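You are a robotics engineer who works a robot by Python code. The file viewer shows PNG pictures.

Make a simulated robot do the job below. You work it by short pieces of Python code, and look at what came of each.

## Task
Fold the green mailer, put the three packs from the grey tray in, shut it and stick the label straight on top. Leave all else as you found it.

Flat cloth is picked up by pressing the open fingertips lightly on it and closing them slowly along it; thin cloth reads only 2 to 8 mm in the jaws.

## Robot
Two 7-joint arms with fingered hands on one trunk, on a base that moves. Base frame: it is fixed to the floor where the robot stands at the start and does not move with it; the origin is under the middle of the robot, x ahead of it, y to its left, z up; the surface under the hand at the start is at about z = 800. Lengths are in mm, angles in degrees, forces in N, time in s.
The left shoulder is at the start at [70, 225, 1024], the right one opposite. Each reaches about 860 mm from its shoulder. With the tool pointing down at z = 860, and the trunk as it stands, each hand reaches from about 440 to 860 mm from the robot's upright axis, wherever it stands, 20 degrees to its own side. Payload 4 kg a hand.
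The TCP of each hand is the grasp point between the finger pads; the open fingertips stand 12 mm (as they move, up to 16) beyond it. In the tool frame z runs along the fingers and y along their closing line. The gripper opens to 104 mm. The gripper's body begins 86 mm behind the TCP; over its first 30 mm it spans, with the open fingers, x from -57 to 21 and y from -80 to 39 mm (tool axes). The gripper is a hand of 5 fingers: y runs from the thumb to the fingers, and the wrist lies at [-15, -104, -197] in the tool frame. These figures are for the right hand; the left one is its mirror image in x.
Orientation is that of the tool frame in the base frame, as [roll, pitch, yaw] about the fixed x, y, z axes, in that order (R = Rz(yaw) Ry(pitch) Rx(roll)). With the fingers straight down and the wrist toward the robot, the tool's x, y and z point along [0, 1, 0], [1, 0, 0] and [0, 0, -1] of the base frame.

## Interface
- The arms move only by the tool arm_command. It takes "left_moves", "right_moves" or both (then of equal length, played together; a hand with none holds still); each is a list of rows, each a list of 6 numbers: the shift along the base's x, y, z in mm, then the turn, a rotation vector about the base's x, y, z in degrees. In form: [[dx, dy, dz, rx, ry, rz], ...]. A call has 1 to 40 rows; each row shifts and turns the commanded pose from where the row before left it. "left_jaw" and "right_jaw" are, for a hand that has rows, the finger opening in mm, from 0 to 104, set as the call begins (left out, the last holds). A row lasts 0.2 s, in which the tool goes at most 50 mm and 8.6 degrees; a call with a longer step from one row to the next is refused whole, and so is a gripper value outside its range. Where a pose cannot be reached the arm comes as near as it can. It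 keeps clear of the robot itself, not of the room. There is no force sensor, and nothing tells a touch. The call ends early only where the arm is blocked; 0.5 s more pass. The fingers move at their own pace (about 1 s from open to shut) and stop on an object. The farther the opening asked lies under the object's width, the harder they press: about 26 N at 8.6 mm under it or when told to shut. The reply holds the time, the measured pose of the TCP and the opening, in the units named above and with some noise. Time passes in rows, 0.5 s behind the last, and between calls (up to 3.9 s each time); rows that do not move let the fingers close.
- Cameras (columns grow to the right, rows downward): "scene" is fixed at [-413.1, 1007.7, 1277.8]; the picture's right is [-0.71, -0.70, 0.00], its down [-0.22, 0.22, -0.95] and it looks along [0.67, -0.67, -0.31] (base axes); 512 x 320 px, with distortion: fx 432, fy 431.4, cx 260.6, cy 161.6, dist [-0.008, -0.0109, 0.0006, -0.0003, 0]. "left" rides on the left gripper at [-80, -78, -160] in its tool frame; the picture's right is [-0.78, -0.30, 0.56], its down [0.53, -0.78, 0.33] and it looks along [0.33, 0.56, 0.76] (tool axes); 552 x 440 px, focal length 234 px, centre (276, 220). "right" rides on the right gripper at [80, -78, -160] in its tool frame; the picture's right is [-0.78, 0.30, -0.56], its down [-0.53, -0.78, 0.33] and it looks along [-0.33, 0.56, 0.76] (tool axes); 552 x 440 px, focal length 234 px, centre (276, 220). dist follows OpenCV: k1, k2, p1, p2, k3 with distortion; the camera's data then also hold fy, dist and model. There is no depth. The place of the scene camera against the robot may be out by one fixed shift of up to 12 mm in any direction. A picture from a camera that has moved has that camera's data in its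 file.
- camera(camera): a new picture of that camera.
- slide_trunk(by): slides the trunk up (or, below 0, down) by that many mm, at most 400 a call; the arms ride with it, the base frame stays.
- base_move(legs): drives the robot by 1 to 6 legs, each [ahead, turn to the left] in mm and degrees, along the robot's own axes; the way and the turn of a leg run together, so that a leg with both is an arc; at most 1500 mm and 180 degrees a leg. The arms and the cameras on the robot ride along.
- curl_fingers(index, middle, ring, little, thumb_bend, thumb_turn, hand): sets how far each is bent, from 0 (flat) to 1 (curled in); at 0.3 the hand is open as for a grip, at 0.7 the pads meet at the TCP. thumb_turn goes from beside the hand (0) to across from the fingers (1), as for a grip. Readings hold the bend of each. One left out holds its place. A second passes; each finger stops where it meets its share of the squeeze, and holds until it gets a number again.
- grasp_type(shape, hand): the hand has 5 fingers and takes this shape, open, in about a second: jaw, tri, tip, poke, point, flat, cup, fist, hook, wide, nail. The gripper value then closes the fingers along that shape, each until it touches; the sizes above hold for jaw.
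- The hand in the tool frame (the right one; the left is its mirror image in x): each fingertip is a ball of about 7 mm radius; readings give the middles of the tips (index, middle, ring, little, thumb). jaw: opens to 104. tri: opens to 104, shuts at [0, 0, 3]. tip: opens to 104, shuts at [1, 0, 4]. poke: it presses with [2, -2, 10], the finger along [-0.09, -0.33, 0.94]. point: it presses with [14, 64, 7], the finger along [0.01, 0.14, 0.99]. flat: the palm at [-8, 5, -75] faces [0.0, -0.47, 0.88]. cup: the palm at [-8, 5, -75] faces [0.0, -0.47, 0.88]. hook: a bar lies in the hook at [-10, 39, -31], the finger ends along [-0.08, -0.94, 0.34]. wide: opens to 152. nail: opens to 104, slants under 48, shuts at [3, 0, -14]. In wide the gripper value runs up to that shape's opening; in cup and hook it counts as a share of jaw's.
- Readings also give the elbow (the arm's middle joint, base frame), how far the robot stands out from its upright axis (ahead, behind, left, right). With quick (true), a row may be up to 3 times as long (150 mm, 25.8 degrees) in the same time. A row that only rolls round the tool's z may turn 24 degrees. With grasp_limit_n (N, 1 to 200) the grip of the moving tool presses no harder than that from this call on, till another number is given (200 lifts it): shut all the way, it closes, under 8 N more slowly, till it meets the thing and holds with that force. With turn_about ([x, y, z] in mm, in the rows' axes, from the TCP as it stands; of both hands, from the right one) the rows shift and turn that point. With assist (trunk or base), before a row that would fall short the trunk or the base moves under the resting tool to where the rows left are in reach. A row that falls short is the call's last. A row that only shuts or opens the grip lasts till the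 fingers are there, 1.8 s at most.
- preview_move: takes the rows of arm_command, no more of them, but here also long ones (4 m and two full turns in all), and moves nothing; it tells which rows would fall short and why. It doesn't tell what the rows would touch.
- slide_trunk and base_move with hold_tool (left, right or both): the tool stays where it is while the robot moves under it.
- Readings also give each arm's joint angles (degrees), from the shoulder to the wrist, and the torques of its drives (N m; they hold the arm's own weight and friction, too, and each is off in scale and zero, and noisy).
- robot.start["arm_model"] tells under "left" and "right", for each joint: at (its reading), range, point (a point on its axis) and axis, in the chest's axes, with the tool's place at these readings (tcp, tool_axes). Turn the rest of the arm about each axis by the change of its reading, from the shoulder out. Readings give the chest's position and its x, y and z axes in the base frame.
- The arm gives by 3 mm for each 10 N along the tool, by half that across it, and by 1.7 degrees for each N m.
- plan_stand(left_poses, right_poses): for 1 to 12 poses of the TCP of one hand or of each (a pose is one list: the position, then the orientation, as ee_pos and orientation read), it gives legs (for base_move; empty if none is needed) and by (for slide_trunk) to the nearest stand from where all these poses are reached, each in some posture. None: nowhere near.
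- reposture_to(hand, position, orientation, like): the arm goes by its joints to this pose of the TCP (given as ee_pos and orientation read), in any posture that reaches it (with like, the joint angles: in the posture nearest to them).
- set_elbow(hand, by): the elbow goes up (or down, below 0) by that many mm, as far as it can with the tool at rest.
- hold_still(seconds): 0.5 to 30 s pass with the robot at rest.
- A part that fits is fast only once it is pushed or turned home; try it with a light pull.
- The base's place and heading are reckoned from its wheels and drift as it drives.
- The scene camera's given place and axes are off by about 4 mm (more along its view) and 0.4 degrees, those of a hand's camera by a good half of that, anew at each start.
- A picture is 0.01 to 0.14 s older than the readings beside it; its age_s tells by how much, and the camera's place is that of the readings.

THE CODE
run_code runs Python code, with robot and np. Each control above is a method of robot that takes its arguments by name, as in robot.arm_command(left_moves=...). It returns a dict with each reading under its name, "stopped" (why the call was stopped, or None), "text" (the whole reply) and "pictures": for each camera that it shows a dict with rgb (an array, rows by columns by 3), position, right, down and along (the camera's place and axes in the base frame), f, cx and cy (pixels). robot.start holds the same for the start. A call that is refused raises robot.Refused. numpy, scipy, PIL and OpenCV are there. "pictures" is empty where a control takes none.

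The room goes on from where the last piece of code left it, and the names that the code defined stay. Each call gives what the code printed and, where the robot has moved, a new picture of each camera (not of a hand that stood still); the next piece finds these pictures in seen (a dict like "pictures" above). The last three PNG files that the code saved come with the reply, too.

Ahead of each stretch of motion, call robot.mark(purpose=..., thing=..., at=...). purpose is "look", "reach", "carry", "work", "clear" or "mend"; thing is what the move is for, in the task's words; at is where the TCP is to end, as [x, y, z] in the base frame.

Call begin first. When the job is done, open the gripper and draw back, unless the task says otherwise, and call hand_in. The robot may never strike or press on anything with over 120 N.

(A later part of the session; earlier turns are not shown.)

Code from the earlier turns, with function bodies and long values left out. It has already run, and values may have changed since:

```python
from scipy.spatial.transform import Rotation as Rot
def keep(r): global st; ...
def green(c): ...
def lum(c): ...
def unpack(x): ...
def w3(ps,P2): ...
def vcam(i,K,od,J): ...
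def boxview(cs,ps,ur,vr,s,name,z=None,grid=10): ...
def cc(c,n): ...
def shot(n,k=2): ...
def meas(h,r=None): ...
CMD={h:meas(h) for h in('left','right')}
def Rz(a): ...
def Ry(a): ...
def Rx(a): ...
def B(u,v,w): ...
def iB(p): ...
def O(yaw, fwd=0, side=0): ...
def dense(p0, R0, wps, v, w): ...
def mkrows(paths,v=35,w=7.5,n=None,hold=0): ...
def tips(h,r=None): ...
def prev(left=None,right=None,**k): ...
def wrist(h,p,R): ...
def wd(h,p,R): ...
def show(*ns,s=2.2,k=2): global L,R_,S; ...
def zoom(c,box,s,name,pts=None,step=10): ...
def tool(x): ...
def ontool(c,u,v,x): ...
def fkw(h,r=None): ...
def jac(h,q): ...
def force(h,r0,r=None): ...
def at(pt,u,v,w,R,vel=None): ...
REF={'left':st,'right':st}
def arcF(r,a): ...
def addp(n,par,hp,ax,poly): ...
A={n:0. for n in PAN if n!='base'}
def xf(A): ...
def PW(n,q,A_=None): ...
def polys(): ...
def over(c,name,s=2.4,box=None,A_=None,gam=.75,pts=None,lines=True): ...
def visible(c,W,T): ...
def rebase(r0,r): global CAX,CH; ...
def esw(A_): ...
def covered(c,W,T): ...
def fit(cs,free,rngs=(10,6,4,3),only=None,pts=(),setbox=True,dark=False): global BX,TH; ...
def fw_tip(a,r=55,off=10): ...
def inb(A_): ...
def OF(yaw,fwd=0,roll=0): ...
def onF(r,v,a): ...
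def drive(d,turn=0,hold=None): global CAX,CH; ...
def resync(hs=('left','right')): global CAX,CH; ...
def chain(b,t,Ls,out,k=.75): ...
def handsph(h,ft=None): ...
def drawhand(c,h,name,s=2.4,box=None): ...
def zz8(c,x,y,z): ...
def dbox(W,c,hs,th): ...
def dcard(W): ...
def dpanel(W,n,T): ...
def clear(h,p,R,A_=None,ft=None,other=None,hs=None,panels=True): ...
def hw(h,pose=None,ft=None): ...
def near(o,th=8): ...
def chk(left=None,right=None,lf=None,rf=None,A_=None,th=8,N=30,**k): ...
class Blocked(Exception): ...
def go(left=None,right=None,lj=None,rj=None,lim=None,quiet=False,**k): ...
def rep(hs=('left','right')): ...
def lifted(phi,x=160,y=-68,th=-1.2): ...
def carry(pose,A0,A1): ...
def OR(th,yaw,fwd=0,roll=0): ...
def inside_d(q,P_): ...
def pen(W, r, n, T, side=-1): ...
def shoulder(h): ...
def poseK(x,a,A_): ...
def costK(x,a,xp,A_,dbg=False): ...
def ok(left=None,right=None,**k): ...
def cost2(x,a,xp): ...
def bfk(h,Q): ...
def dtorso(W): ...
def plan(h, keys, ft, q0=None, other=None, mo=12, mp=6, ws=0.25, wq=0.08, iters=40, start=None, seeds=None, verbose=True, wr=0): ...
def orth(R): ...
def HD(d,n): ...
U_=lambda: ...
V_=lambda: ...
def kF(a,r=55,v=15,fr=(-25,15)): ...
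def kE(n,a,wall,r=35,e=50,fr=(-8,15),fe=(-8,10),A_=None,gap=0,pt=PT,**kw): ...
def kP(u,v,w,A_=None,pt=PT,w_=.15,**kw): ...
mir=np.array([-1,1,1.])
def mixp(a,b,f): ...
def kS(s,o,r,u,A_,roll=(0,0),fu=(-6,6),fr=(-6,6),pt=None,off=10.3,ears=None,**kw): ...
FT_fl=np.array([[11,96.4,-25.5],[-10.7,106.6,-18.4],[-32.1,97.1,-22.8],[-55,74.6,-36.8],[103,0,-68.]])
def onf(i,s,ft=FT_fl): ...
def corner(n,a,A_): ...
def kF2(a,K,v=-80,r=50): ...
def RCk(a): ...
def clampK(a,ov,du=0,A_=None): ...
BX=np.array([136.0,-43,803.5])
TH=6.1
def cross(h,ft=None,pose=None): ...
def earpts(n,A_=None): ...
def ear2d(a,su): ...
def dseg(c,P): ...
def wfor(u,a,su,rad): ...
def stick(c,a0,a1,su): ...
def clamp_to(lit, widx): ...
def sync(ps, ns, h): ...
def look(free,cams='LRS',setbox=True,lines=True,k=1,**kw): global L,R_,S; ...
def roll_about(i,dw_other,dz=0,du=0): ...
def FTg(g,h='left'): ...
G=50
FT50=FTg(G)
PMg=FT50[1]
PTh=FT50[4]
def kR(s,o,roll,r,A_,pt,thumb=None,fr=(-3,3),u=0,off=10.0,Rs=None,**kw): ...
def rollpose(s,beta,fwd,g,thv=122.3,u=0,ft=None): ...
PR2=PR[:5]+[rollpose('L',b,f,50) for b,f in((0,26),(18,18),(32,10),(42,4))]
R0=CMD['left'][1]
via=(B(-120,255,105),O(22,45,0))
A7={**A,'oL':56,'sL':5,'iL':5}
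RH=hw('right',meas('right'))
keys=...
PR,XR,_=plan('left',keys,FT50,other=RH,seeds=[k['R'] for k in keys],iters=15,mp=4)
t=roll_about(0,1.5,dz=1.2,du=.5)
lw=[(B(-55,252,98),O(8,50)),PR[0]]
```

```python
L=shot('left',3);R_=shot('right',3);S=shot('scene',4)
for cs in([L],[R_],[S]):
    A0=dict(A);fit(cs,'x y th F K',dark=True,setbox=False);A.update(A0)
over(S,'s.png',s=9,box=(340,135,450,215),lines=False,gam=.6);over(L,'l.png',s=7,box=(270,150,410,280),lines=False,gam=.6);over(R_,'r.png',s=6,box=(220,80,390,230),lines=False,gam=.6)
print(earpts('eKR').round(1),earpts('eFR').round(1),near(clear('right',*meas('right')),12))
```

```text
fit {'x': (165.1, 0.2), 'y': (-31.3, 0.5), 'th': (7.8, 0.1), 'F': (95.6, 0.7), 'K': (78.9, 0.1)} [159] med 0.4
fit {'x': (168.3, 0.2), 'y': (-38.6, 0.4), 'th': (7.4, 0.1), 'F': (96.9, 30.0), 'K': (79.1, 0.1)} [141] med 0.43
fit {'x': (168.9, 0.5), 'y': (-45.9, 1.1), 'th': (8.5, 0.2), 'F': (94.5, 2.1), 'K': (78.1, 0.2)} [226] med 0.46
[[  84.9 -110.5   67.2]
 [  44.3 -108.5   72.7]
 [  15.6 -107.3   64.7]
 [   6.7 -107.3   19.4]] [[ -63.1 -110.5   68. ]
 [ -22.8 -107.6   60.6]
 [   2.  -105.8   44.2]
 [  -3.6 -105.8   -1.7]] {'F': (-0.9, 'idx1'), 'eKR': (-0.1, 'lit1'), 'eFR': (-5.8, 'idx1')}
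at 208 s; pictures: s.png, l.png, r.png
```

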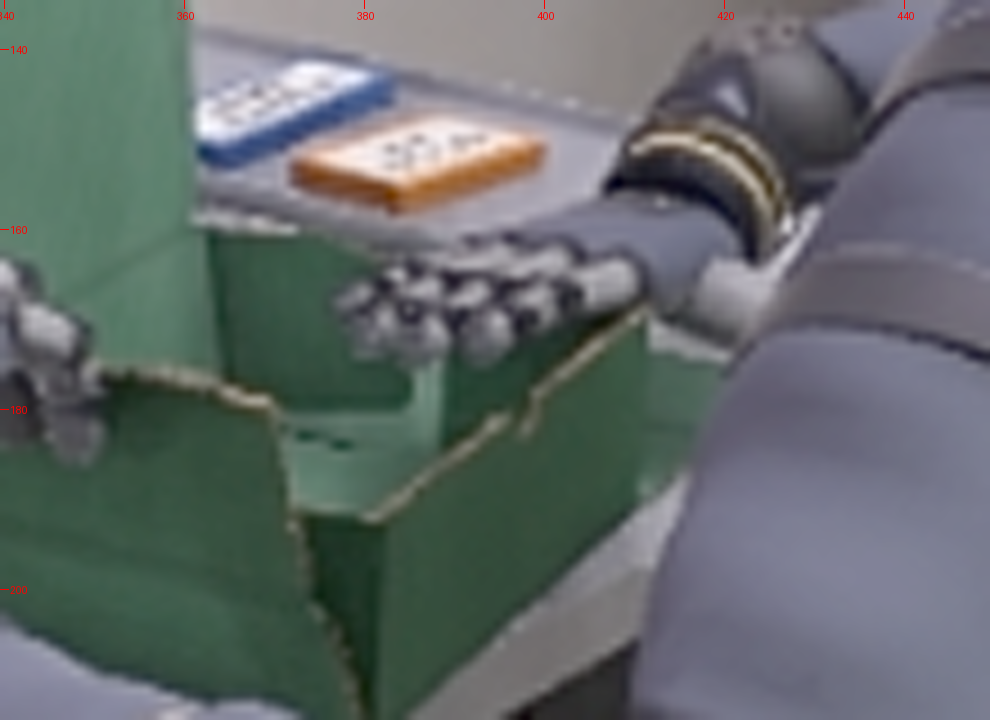

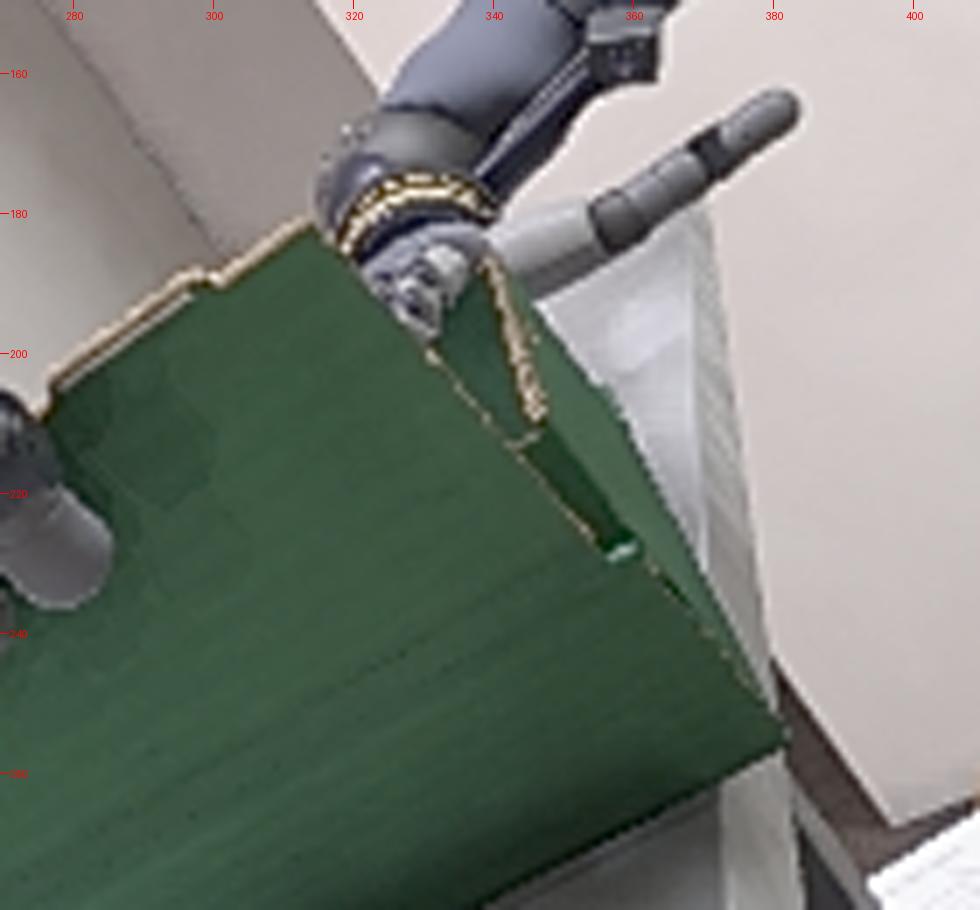

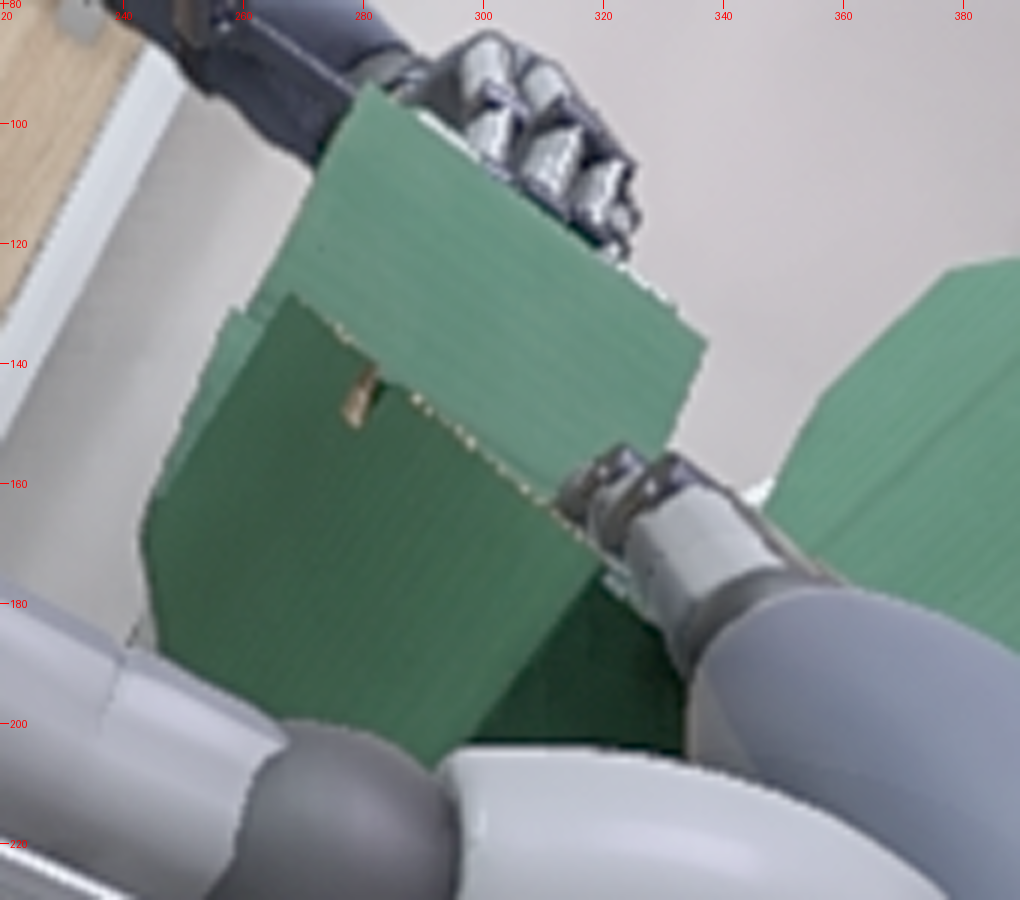

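```python
A.update(x=167.3,y=-38.3,th=7.6,F=95);BX=np.array([167.3,-38.3,803.5]);TH=7.6
def clamp2(ui,wi,wl,vline=-106):
    # commanded pose with the unloaded index crossing at (ui,wi) and the unloaded little crossing at height wl
    p,R=CMD['right'];off=np.array([0,1.5,-.7]);X=cross('right',FT_fl,(p+off,R));c0=B(*X[0])-off
    ang=-(np.arcsin((wl-wi)/58.3)-np.arcsin((X[3,2]-X[0,2])/58.3));dR=Rot.from_rotvec(V_()*ang).as_matrix()
    return (B(ui,-106,wi)-off+dR@(p-c0),dR@R)
print(cross('right',FT_fl,CMD['right']).round(1),[round(wfor(u,84,-1,6),1) for u in(-53,-42,-35,-28)])
rw=sync([clamp2(-52,74,76),clamp2(-40,74.3,82),clamp2(-28,70.5,83),clamp2(-28,67.5,82)],[3,3,3,2],'right')
for k in rw:print(cross('right',FT_fl,k[:2])[:,[0,2]].round(1).tolist(),near(clear('right',*k[:2],panels=False),20))
ok(right=rw)
robot.mark(purpose='mend',thing='right ears of the green mailer (new seat for the holding hand)',at=rw[-1][0].round().tolist())
go(right=rw,hold=2);print(st['right_fingertips'])
A.update(F=85,K=66);look('x y th F K',rngs=(16,10,6,4,3));print(cross('right').round(1))
```

```text
[[ -52.6 -106.    68.1]
 [ -32.8 -106.    68. ]
 [ -14.2 -106.    63.3]
 [   5.6 -106.    57.6]] [74.8, 75.2, 74.8, 72.2]
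[[-52.1, 74.7], [-32.7, 78.9], [-13.5, 78.2], [7.0, 76.8]] {}
[[-40.1, 75.0], [-21.2, 81.1], [-2.1, 82.2], [18.5, 82.9]] {}
[[-28.1, 71.2], [-9.8, 78.8], [9.2, 81.6], [29.7, 84.0]] {'table': (6.1, 'th3')}
[[-28.1, 68.2], [-10.1, 76.5], [8.8, 79.9], [29.2, 83.0]] {'table': (0.2, 'th3')}
11 rows: ['every row is in reach']
r t 211.1 tcp [  6.7 -97.8  -2.8] err [0.3 0.9 1.4] fk [-0.1  1.5 -0.6] [ 0.1  0.4 -0.1] gap 164.9 idx [-22.2 -36.4  79.6] mid [  0.3 -28.   79.6] th [-118.  -170.3    3.6] q [18, 39, -34, 81, -56, 66, 66] ('F', array([-1.6,  2. , -3.7]))
[[9.1, 101.6, -31.6], [-11.3, 105.8, -19.7], [-31.9, 97.5, -23.1], [-52.5, 75.8, -36.7], [108.4, -39.8, -86.7]]
fit {'x': (167.3, 0.1), 'y': (-38.9, 0.3), 'th': (7.9, 0.0), 'F': (89.1, 0.4), 'K': (78.2, 0.1)} [156, 176, 228] med 0.51
[[ -27.9 -106.    71.3]
 [  -9.7 -106.    78.1]
 [   9.  -106.    81.3]
 [  28.1 -106.    84.1]]
at 211 s; pictures: scene, right, l.png, r.png, s.png
```

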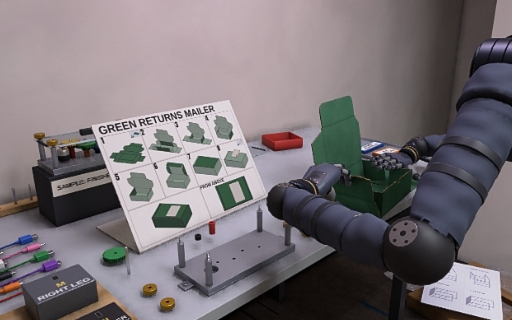

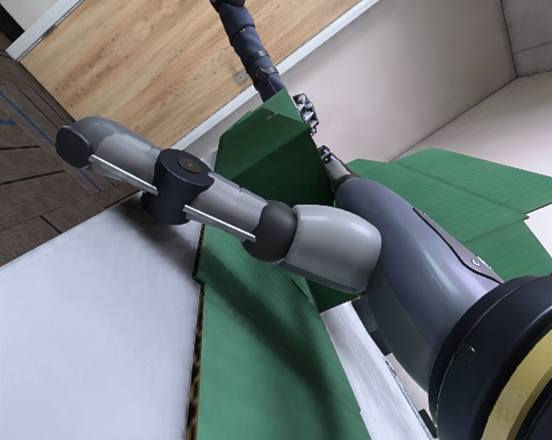

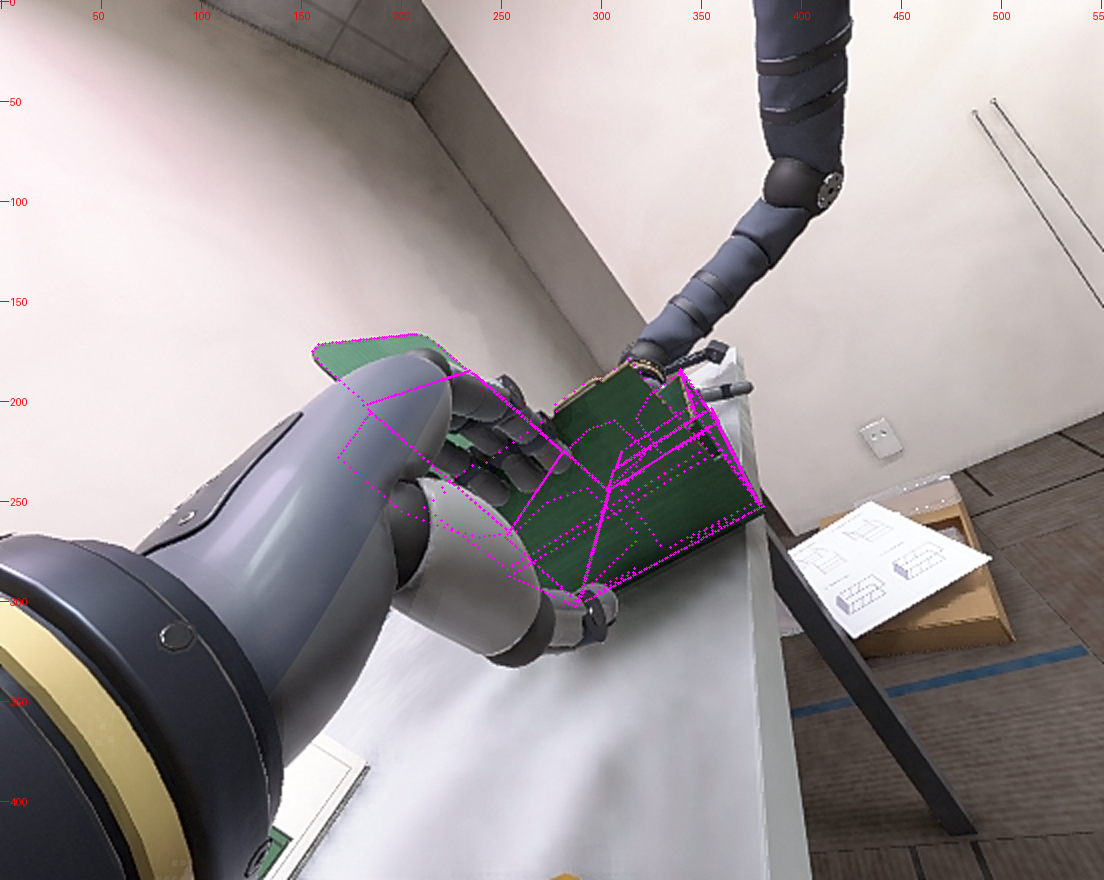

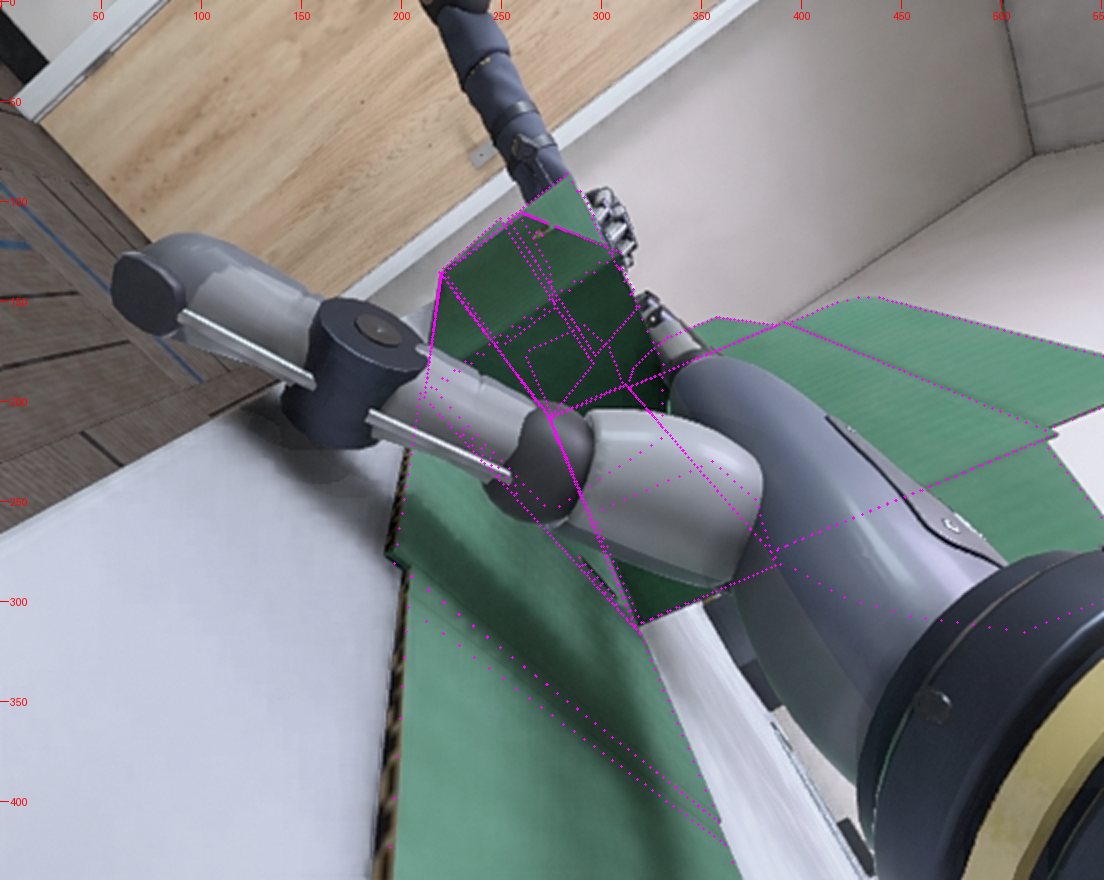

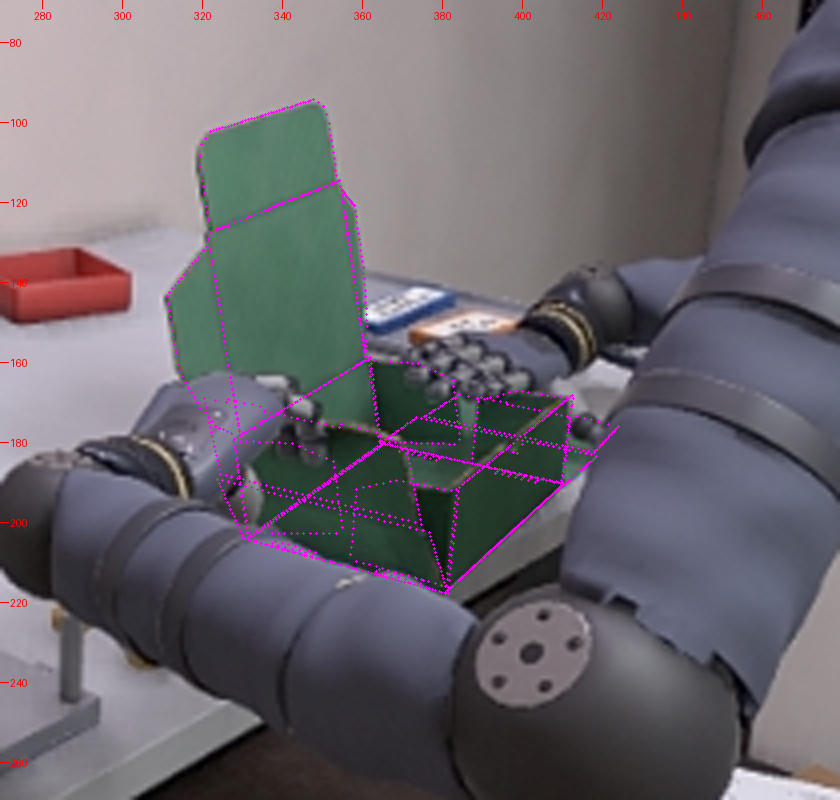

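```python
rw=sync([clamp2(-25,67.5,77),clamp2(-28,67.5,70),clamp2(-29,67.5,66)],[2,2,2],'right')
for k in rw:print(cross('right',FT_fl,k[:2])[:,[0,2]].round(1).tolist(),near(clear('right',*k[:2],panels=False),20))
ok(right=rw);go(right=rw,hold=5);print(st['right_fingertips'])
A.update(F=87,K=83);look('x y th F K');print(cross('right').round(1))
```

```text
[[-25.1, 68.2], [-6.4, 74.8], [12.7, 76.5], [33.2, 77.7]] {'table': (7.9, 'th3')}
[[-28.1, 68.2], [-8.8, 72.5], [10.4, 71.8], [31.0, 70.6]] {}
[[-29.1, 68.2], [-9.5, 71.1], [9.6, 69.2], [30.0, 66.5]] {}
6 rows: ['every row is in reach']
r t 214.0 tcp [-17.  -95.4  -8.1] err [-1.3  2.6  2.9] fk [0.5 2.6 1.2] [ 0.2 -0.7 -0. ] gap 159.1 idx [-34.3 -34.1  78.1] mid [ -1.4 -25.5  73. ] th [-136.  -167.4   30.8] q [20, 41, -38, 81, -56, 67, 80] ('F', array([ 0.9,  0.9, -7.9]))
[[20.1, 100.2, -32.4], [-11.3, 105.8, -19.7], [-31.9, 97.5, -23.1], [-54.8, 73.7, -34.5], [108.4, -39.8, -86.7]]
fit {'x': (169.0, 0.1), 'y': (-38.2, 0.3), 'th': (8.1, 0.1), 'F': (90.6, 1.0), 'K': (83.8, 0.1)} [167, 166, 222] med 0.52
[[ -34.9 -106.    72.1]
 [ -13.7 -106.    74.2]
 [   5.2 -106.    72.5]
 [  25.4 -106.    68.9]]
at 215 s; pictures: scene, right, l.png, r.png, s.png
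```

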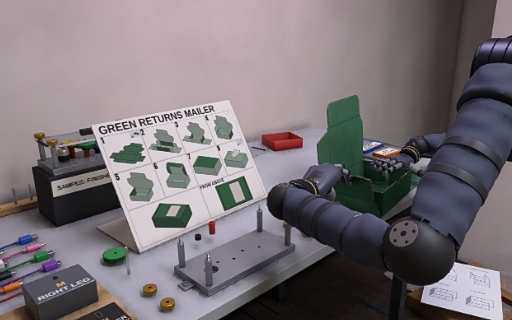

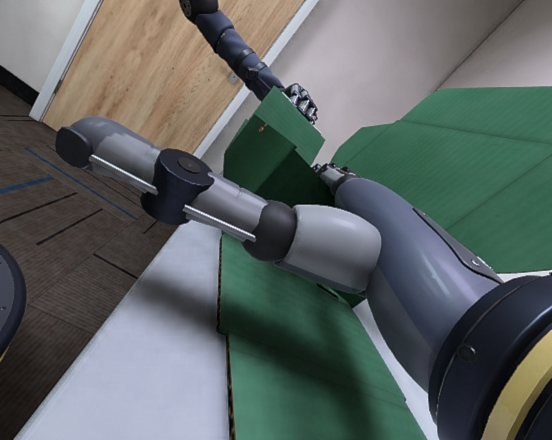

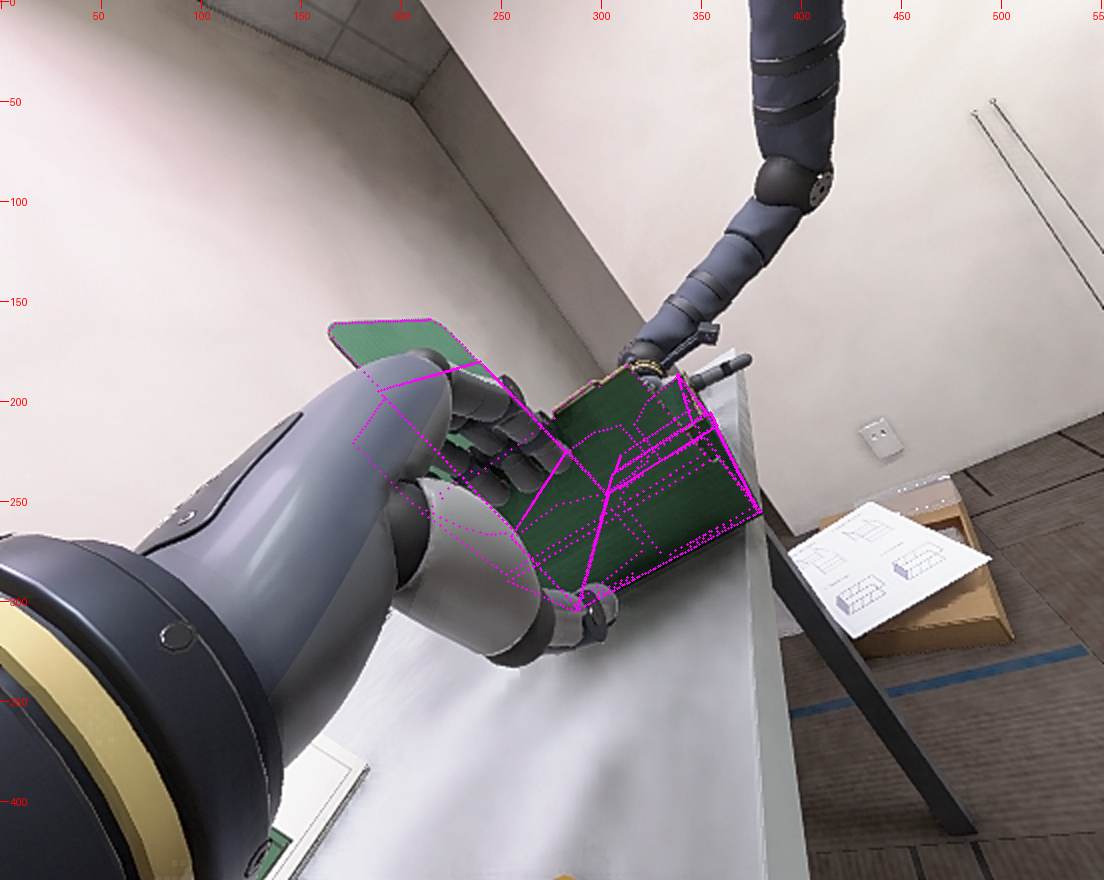

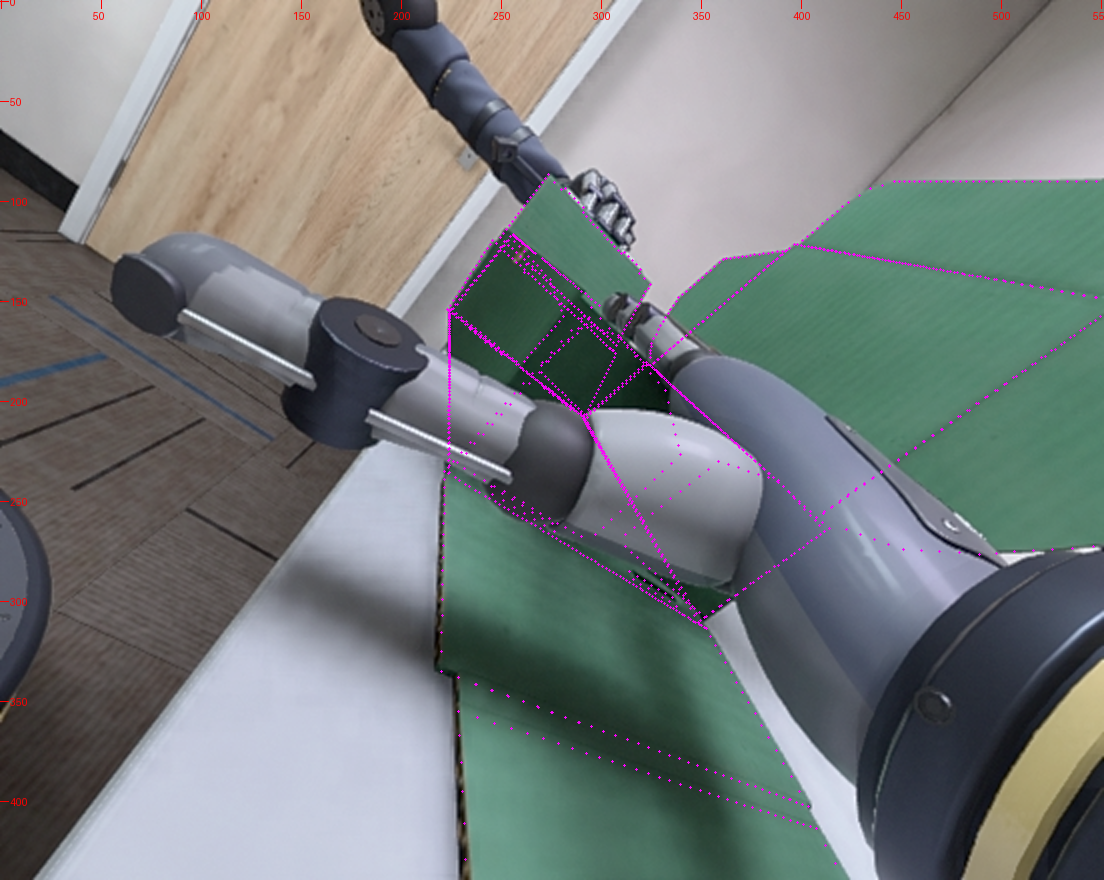

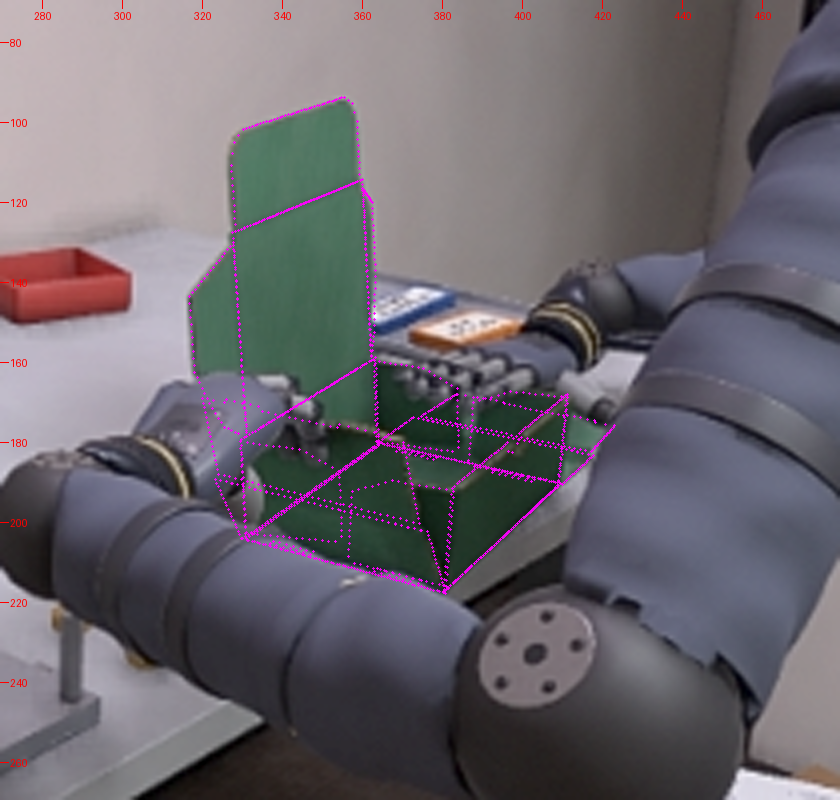

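```python
FT50=np.array(st['left_fingertips']);PMg=FT50[1];PTh=FT50[4]
A7={**A,'F':88,'K':86};RH=hw('right',meas('right'))
def kpose(s,o,roll,r,fwd,pt,off=10.,u=0):
    k=kS(s,o,78.4+r,u,A7,roll=(roll/2,roll/2),pt=pt,off=off);R=O(0 if s=='L' else 180,fwd);return (k['p']-R@pt,R),k['A']
KS=[kpose('L',*a,PMg) for a in((62,12,52,51),(76,15,52,50),(90,22,52,47),(90,45,50,42),(90,66,47,36))]
for (p,R),A_ in KS:print(iB(p+R@PMg).round(1),iB(p+R@PTh).round(1),near(clear('left',p,R,A_,other=RH),10))
lw=[k[0] for k in KS];rw=[clamp2(-31.5,69.3,65)+(1.,),clamp2(-31.5,69.3,65.01)+(.001,)]
ok(left=lw,right=rw,v=15)
robot.mark(purpose='work',thing='left side wall of the green mailer (roll over the ears)',at=B(-11,110,30).round().tolist())
REF['left']=st;go(left=lw,right=rw,v=15,hold=1);print(st['left_fingertips'],st['right_fingertips'])
A.update(F=88,K=86,oL=90,sL=32,iL=32);look('x y th F K oL sL');print(cross('right').round(1))
```

```text
[  0.  172.5 116. ] [-10.2 215.3  66.7] {'iL': (-4.3, 'mid2')}
[ -0.  139.5 127.4] [-10.2 183.2  78.8] {'iL': (-0.3, 'mid3')}
[ -0.  100.9 128.9] [-10.2 147.   82.6] {'iL': (-0.3, 'mid3')}
[ -0.   81.7 118.6] [-10.2 131.7  76.5] {'oL': (9.9, 'th3'), 'sL': (9.9, 'th3'), 'iL': (-0.3, 'mid3')}
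[ -0.   70.4 103.7] [-10.2 124.5  67.1] {'eFL': (7.6, 'th3'), 'oL': (1.7, 'th3'), 'sL': (2.5, 'th3'), 'iL': (-0.3, 'mid3')}
18 rows: ['every row is in reach']
l t 219.4 tcp [-10.3 100.2  89.4] err [-0.1  1.   0.8] fk [ 1.   1.  -0.5] [-0.2 -0.1 -0.3] gap 50.5 idx [-16.6  71.9 105. ] mid [ -0.1  71.4 104.6] th [-10.  125.4  67.8] q [16, 44, -34, 110, 106, -48, -66] ('F', array([ 4.5, -9.6, -3.6]))
r t 219.4 tcp [-22.2 -96.1  -9.4] err [-0.4  2.4  0.3] fk [-0.8  2.4  0.3] [-0.1 -0.7 -0.1] gap 168.6 idx [-19.  -34.7  80.4] mid [ -2.8 -25.8  70.5] th [-139.6 -167.4   35.1] q [20, 42, -39, 82, -56, 68, 82] ('F', array([-0.6,  1.6, -3.9]))
[[-6.1, 32.1, 4.2], [10.4, 32.2, 4.8], [28.0, 33.6, -0.8], [42.2, 34.1, -12.4], [0.2, -33.1, 2.6]] [[3.8, 103.3, -34.1], [-11.3, 105.8, -19.7], [-31.9, 97.5, -23.1], [-49.2, 73.4, -34.4], [108.4, -39.8, -86.7]]
fit {'x': (170.4, 0.2), 'y': (-33.6, 0.1), 'th': (8.8, 0.1), 'F': (89.0, 0.6), 'K': (87.8, 0.1), 'oL': (93.1, 0.5), 'sL': (28.8, 0.6)} [177, 157, 87] med 0.67
[[ -34.3 -106.    72.5]
 [ -16.  -106.    72.5]
 [   3.  -106.    69.9]
 [  20.7 -106.    65.2]]
at 220 s; pictures: scene, right, left, l.png, r.png, s.png
```

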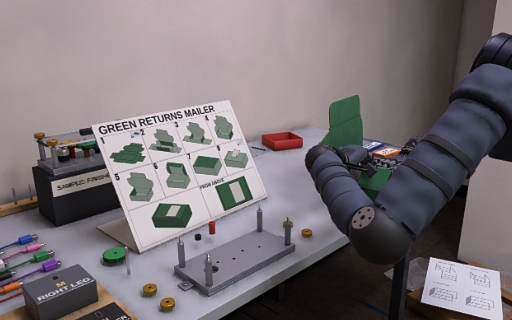

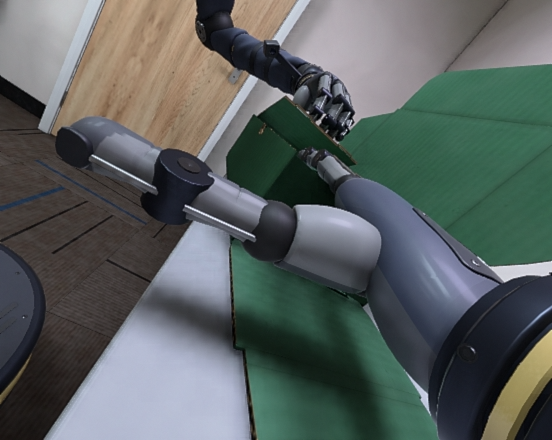

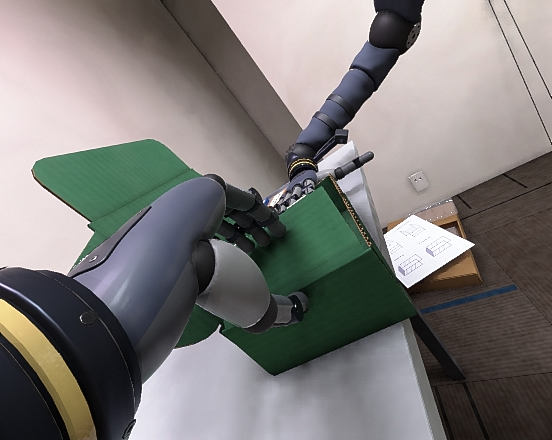

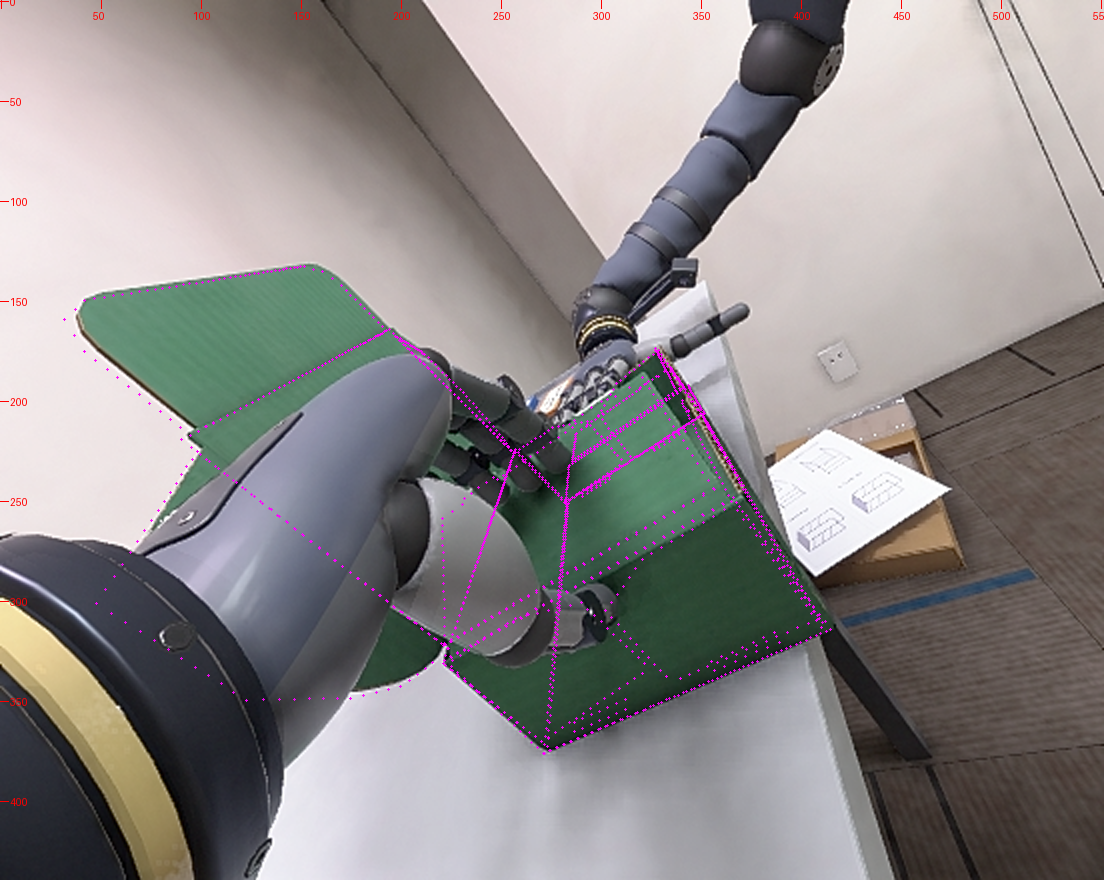

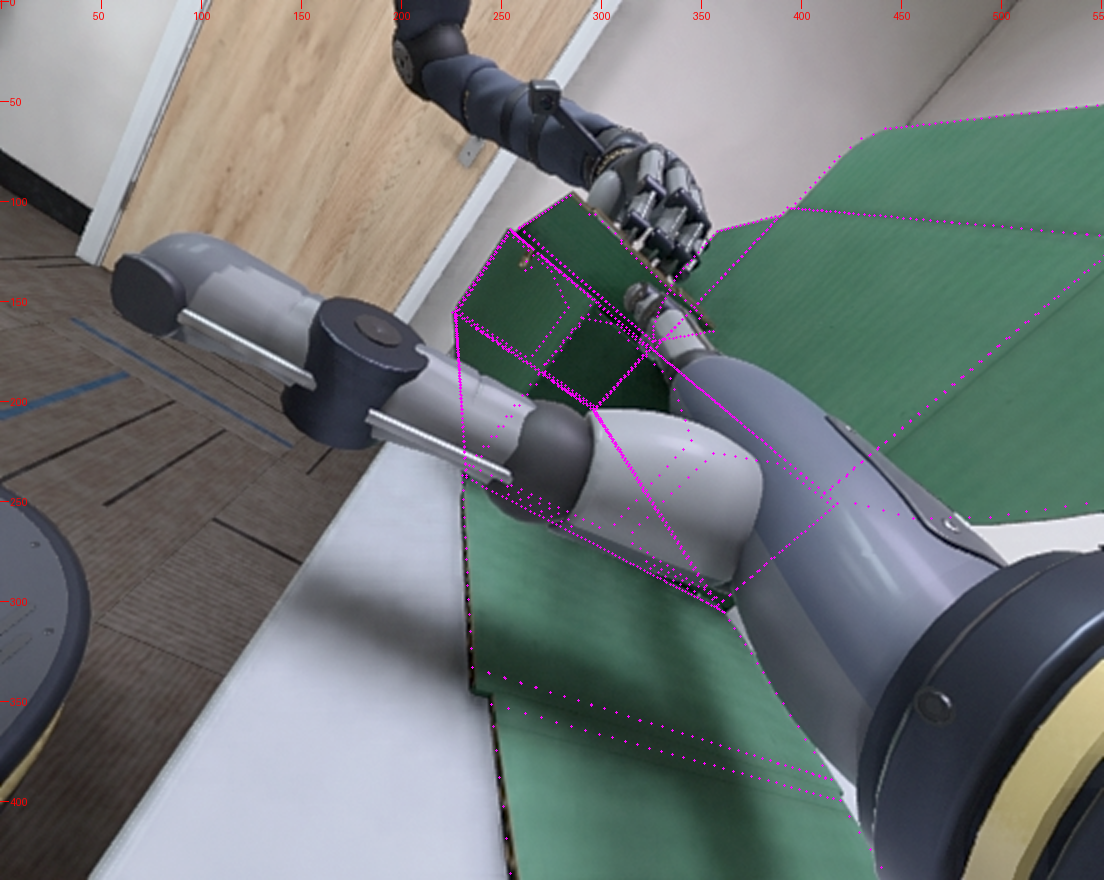

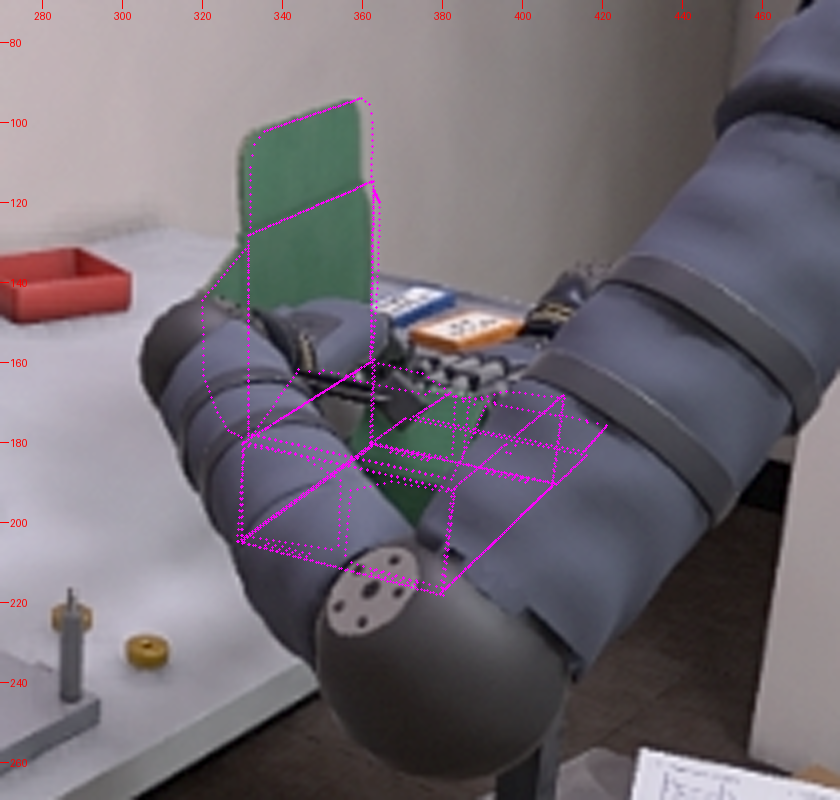

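```python
A0=dict(A);L=shot('left',2);R_=shot('right',2)
fit([L,R_,S],'x y z th rx F K oL sL oR',dark=True,setbox=False)
over(L,'l.png',s=3.4,box=(170,130,470,400));over(R_,'r.png',s=3,box=(180,60,500,400))
Afit=dict(A);A.update(A0)
```

```text
fit {'x': (169.4, 0.2), 'y': (-34.0, 0.2), 'z': (802.5, 0.1), 'th': (9.1, 0.1), 'rx': (0.4, 0.1), 'F': (89.3, 0.7), 'K': (85.5, 0.1), 'oL': (90.6, 0.6), 'sL': (29.2, 0.6), 'oR': (2.5, 0.4)} [182, 160, 90] med 0.48
at 220 s; pictures: l.png, r.png
```

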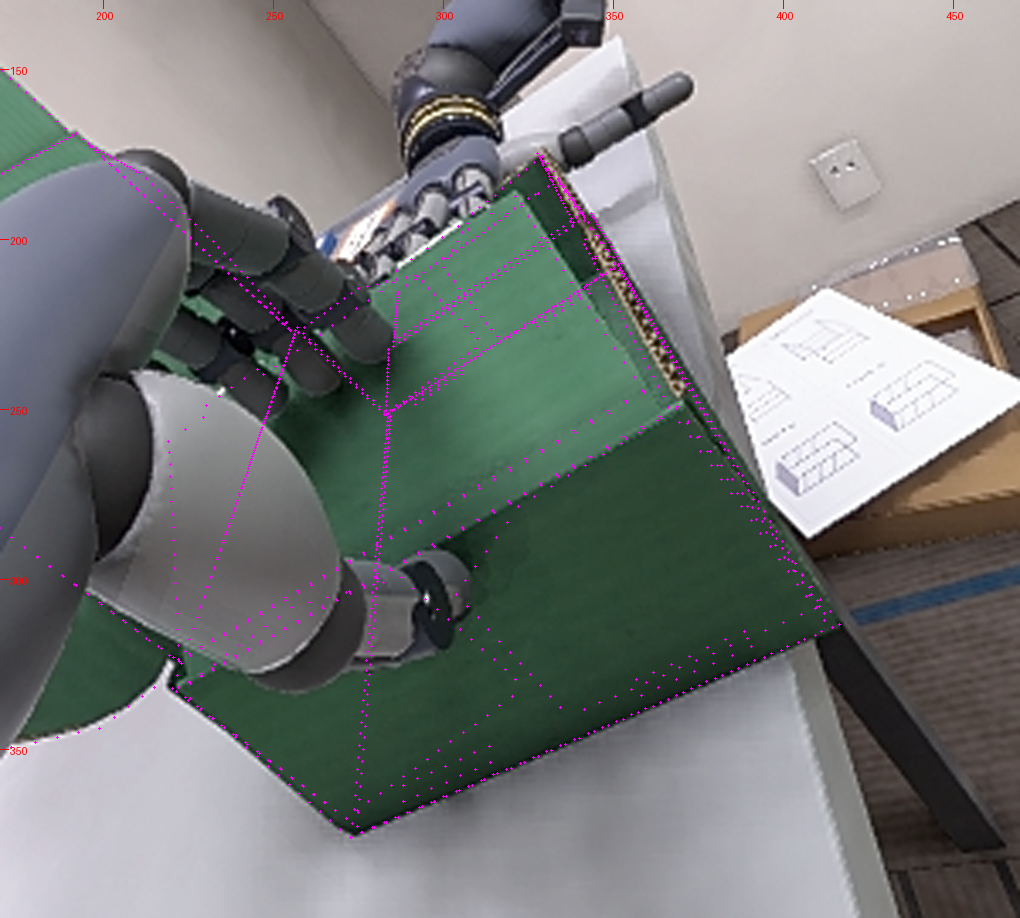

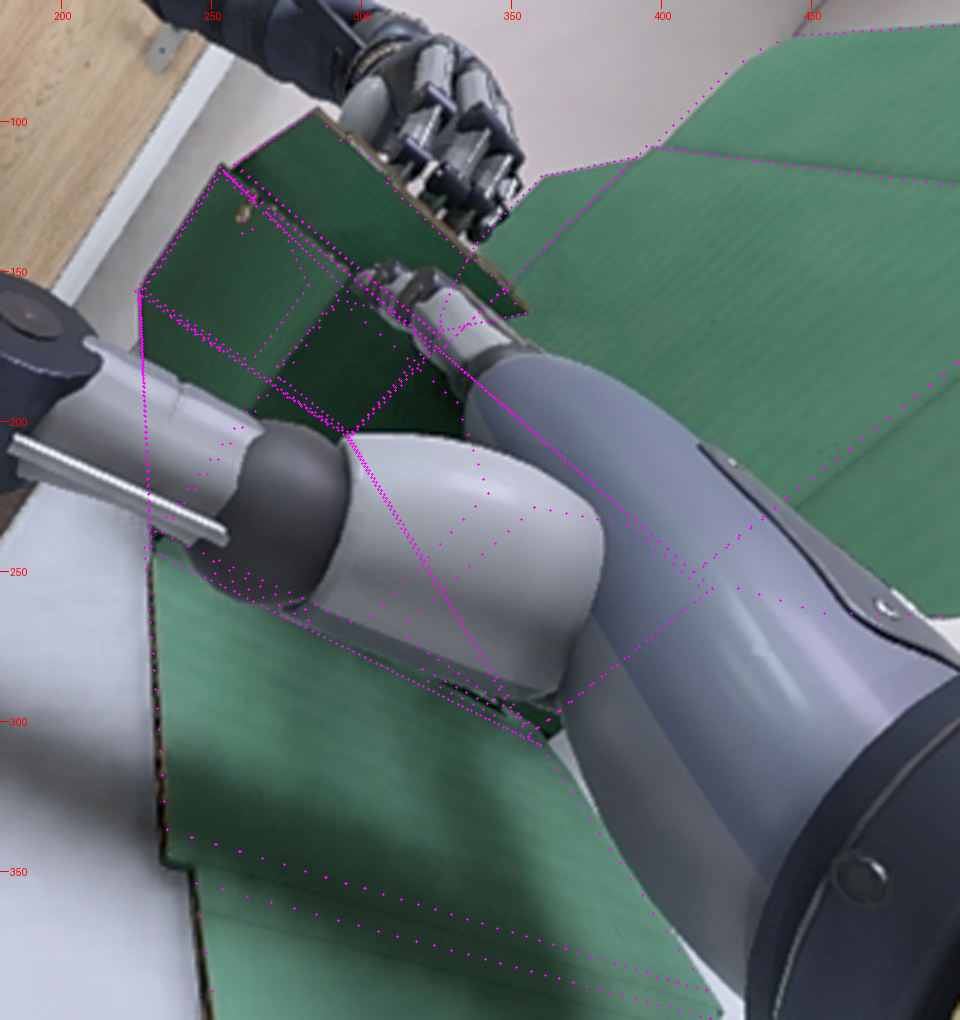

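```python
A.update(Afit);A.update(z=803.5,rx=0,oR=0);A1_=dict(A);fit([L],'x y th oL',dark=True,setbox=False,rngs=(4,3));A.update(A1_);A.update(x=169.5,y=-34.5,th=9.0)
BX=np.array([169.5,-34.5,803.5]);TH=9.0;rep(['left'])
lw=[rollpose('L',b,f,50,thv=122,ft=FT50) for b,f in((0,27),(18,18),(32,10),(42,4))]
for p,R in lw:print(iB(p+R@PMg).round(1),iB(p+R@PTh).round(1))
ok(left=lw,v=9,w=5);r=go(left=lw,v=9,w=5,hold=1);print(st['left_fingertips'],st['right_fingertips']);print(r['text'][-600:]);rep(['right'])
A.update(sL=88,iL=44);look('x y th F K oL');print(cross('right').round(1))
```

```text
fit {'x': (168.0, 0.2), 'y': (-33.9, 0.1), 'th': (9.1, 0.1), 'oL': (89.8, 0.5)} [184] med 0.53
l t 219.4 tcp [-9.9 96.8 89.4] err [-0.1  1.   0.8] fk [ 1.   1.  -0.5] [-0.2 -0.1 -0.3] gap 50.5 idx [-16.6  68.6 105. ] mid [ -0.1  67.8 104.6] th [ -9.1 122.   67.8] q [16, 44, -34, 110, 106, -48, -66] ('F', array([ 4.5, -9.6, -3.6]))
[ 0.  62.8 78.8] [-10.2 122.   51.1]
[ 0.  59.2 63.8] [-10.2 122.   45.8]
[ 0.  57.3 49.5] [-10.2 122.   40.4]
[ 0.  56.7 36.8] [-10.2 122.   34.5]
7 rows: ['every row is in reach']
l t 222.1 tcp [-10.9  90.3  39.2] err [-0.7  1.1 -0.2] fk [ 0.7  0.5 -1.9] [ 0.  -0.2 -0.1] gap 50.1 idx [-17.1  58.   37.2] mid [-0.6 57.8 36.7] th [-10.6 123.2  34.3] q [34, 39, -53, 113, 69, -63, -27] ('F', array([ 5.7, -5.6, -1.9]))
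[[-6.1, 32.1, 4.2], [10.4, 32.2, 4.8], [28.0, 33.6, -0.8], [42.2, 34.1, -12.4], [0.2, -33.1, 2.6]] [[16.9, 97.7, -27.4], [-11.3, 105.8, -19.7], [-31.9, 97.5, -23.1], [-51.1, 78.4, -38.7], [108.4, -39.8, -86.7]]
tips: [[16.9, 97.7, -27.4], [-11.3, 105.8, -19.7], [-31.9, 97.5, -23.1], [-51.1, 78.4, -38.7], [108.4, -39.8, -86.7]]
right_joint angles: [20.6, 41.4, -39.0, 81.2, -55.7, 67.7, 82.9]
right_joint torques: [8.5, 6.44, 3.71, 3.39, 0.21, 0.04, -0.02]
right_elbow: [-104.1, -432.4, 970.7]
left joints allow a turn about the tool's z of: [180.0, -120.0]
trunk travel left (down, up): [-698.0, 242.0]
robot x, y, heading: [-274.3, -1.0, -0.6]
stands out: [500.0, 270.0, 499.0, 512.0]
chest position: [-273.7, -0.8, 1204.1]
chest axes: [[1.0, -0.0068, 0.0003], [0.0068, 1.0, -0.0001], [-0.0003, 0.0001, 1.0]]
r t 222.1 tcp [-24.2 -99.   -9.3] err [0.1 2.8 0.4] fk [-0.8  2.4 -1.2] [-0.1 -0.  -0.1] gap 160.5 idx [-32.1 -36.5  72. ] mid [ -2.7 -29.2  70.5] th [-142.2 -168.5   36.5] q [21, 41, -39, 81, -56, 68, 83] ('F', array([-1.2,  0.5, -5. ]))
fit {'x': (169.4, 0.2), 'y': (-35.9, 0.2), 'th': (9.0, 0.1), 'F': (90.5, 1.0), 'K': (87.2, 0.1), 'oL': (89.0, 0.5)} [138, 195, 108] med 0.65
[[ -34.7 -106.    70.8]
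 [ -13.8 -106.    72.5]
 [   5.1 -106.    69.7]
 [  23.5 -106.    67.9]]
at 222 s; pictures: scene, right, left, l.png, r.png, s.png
```

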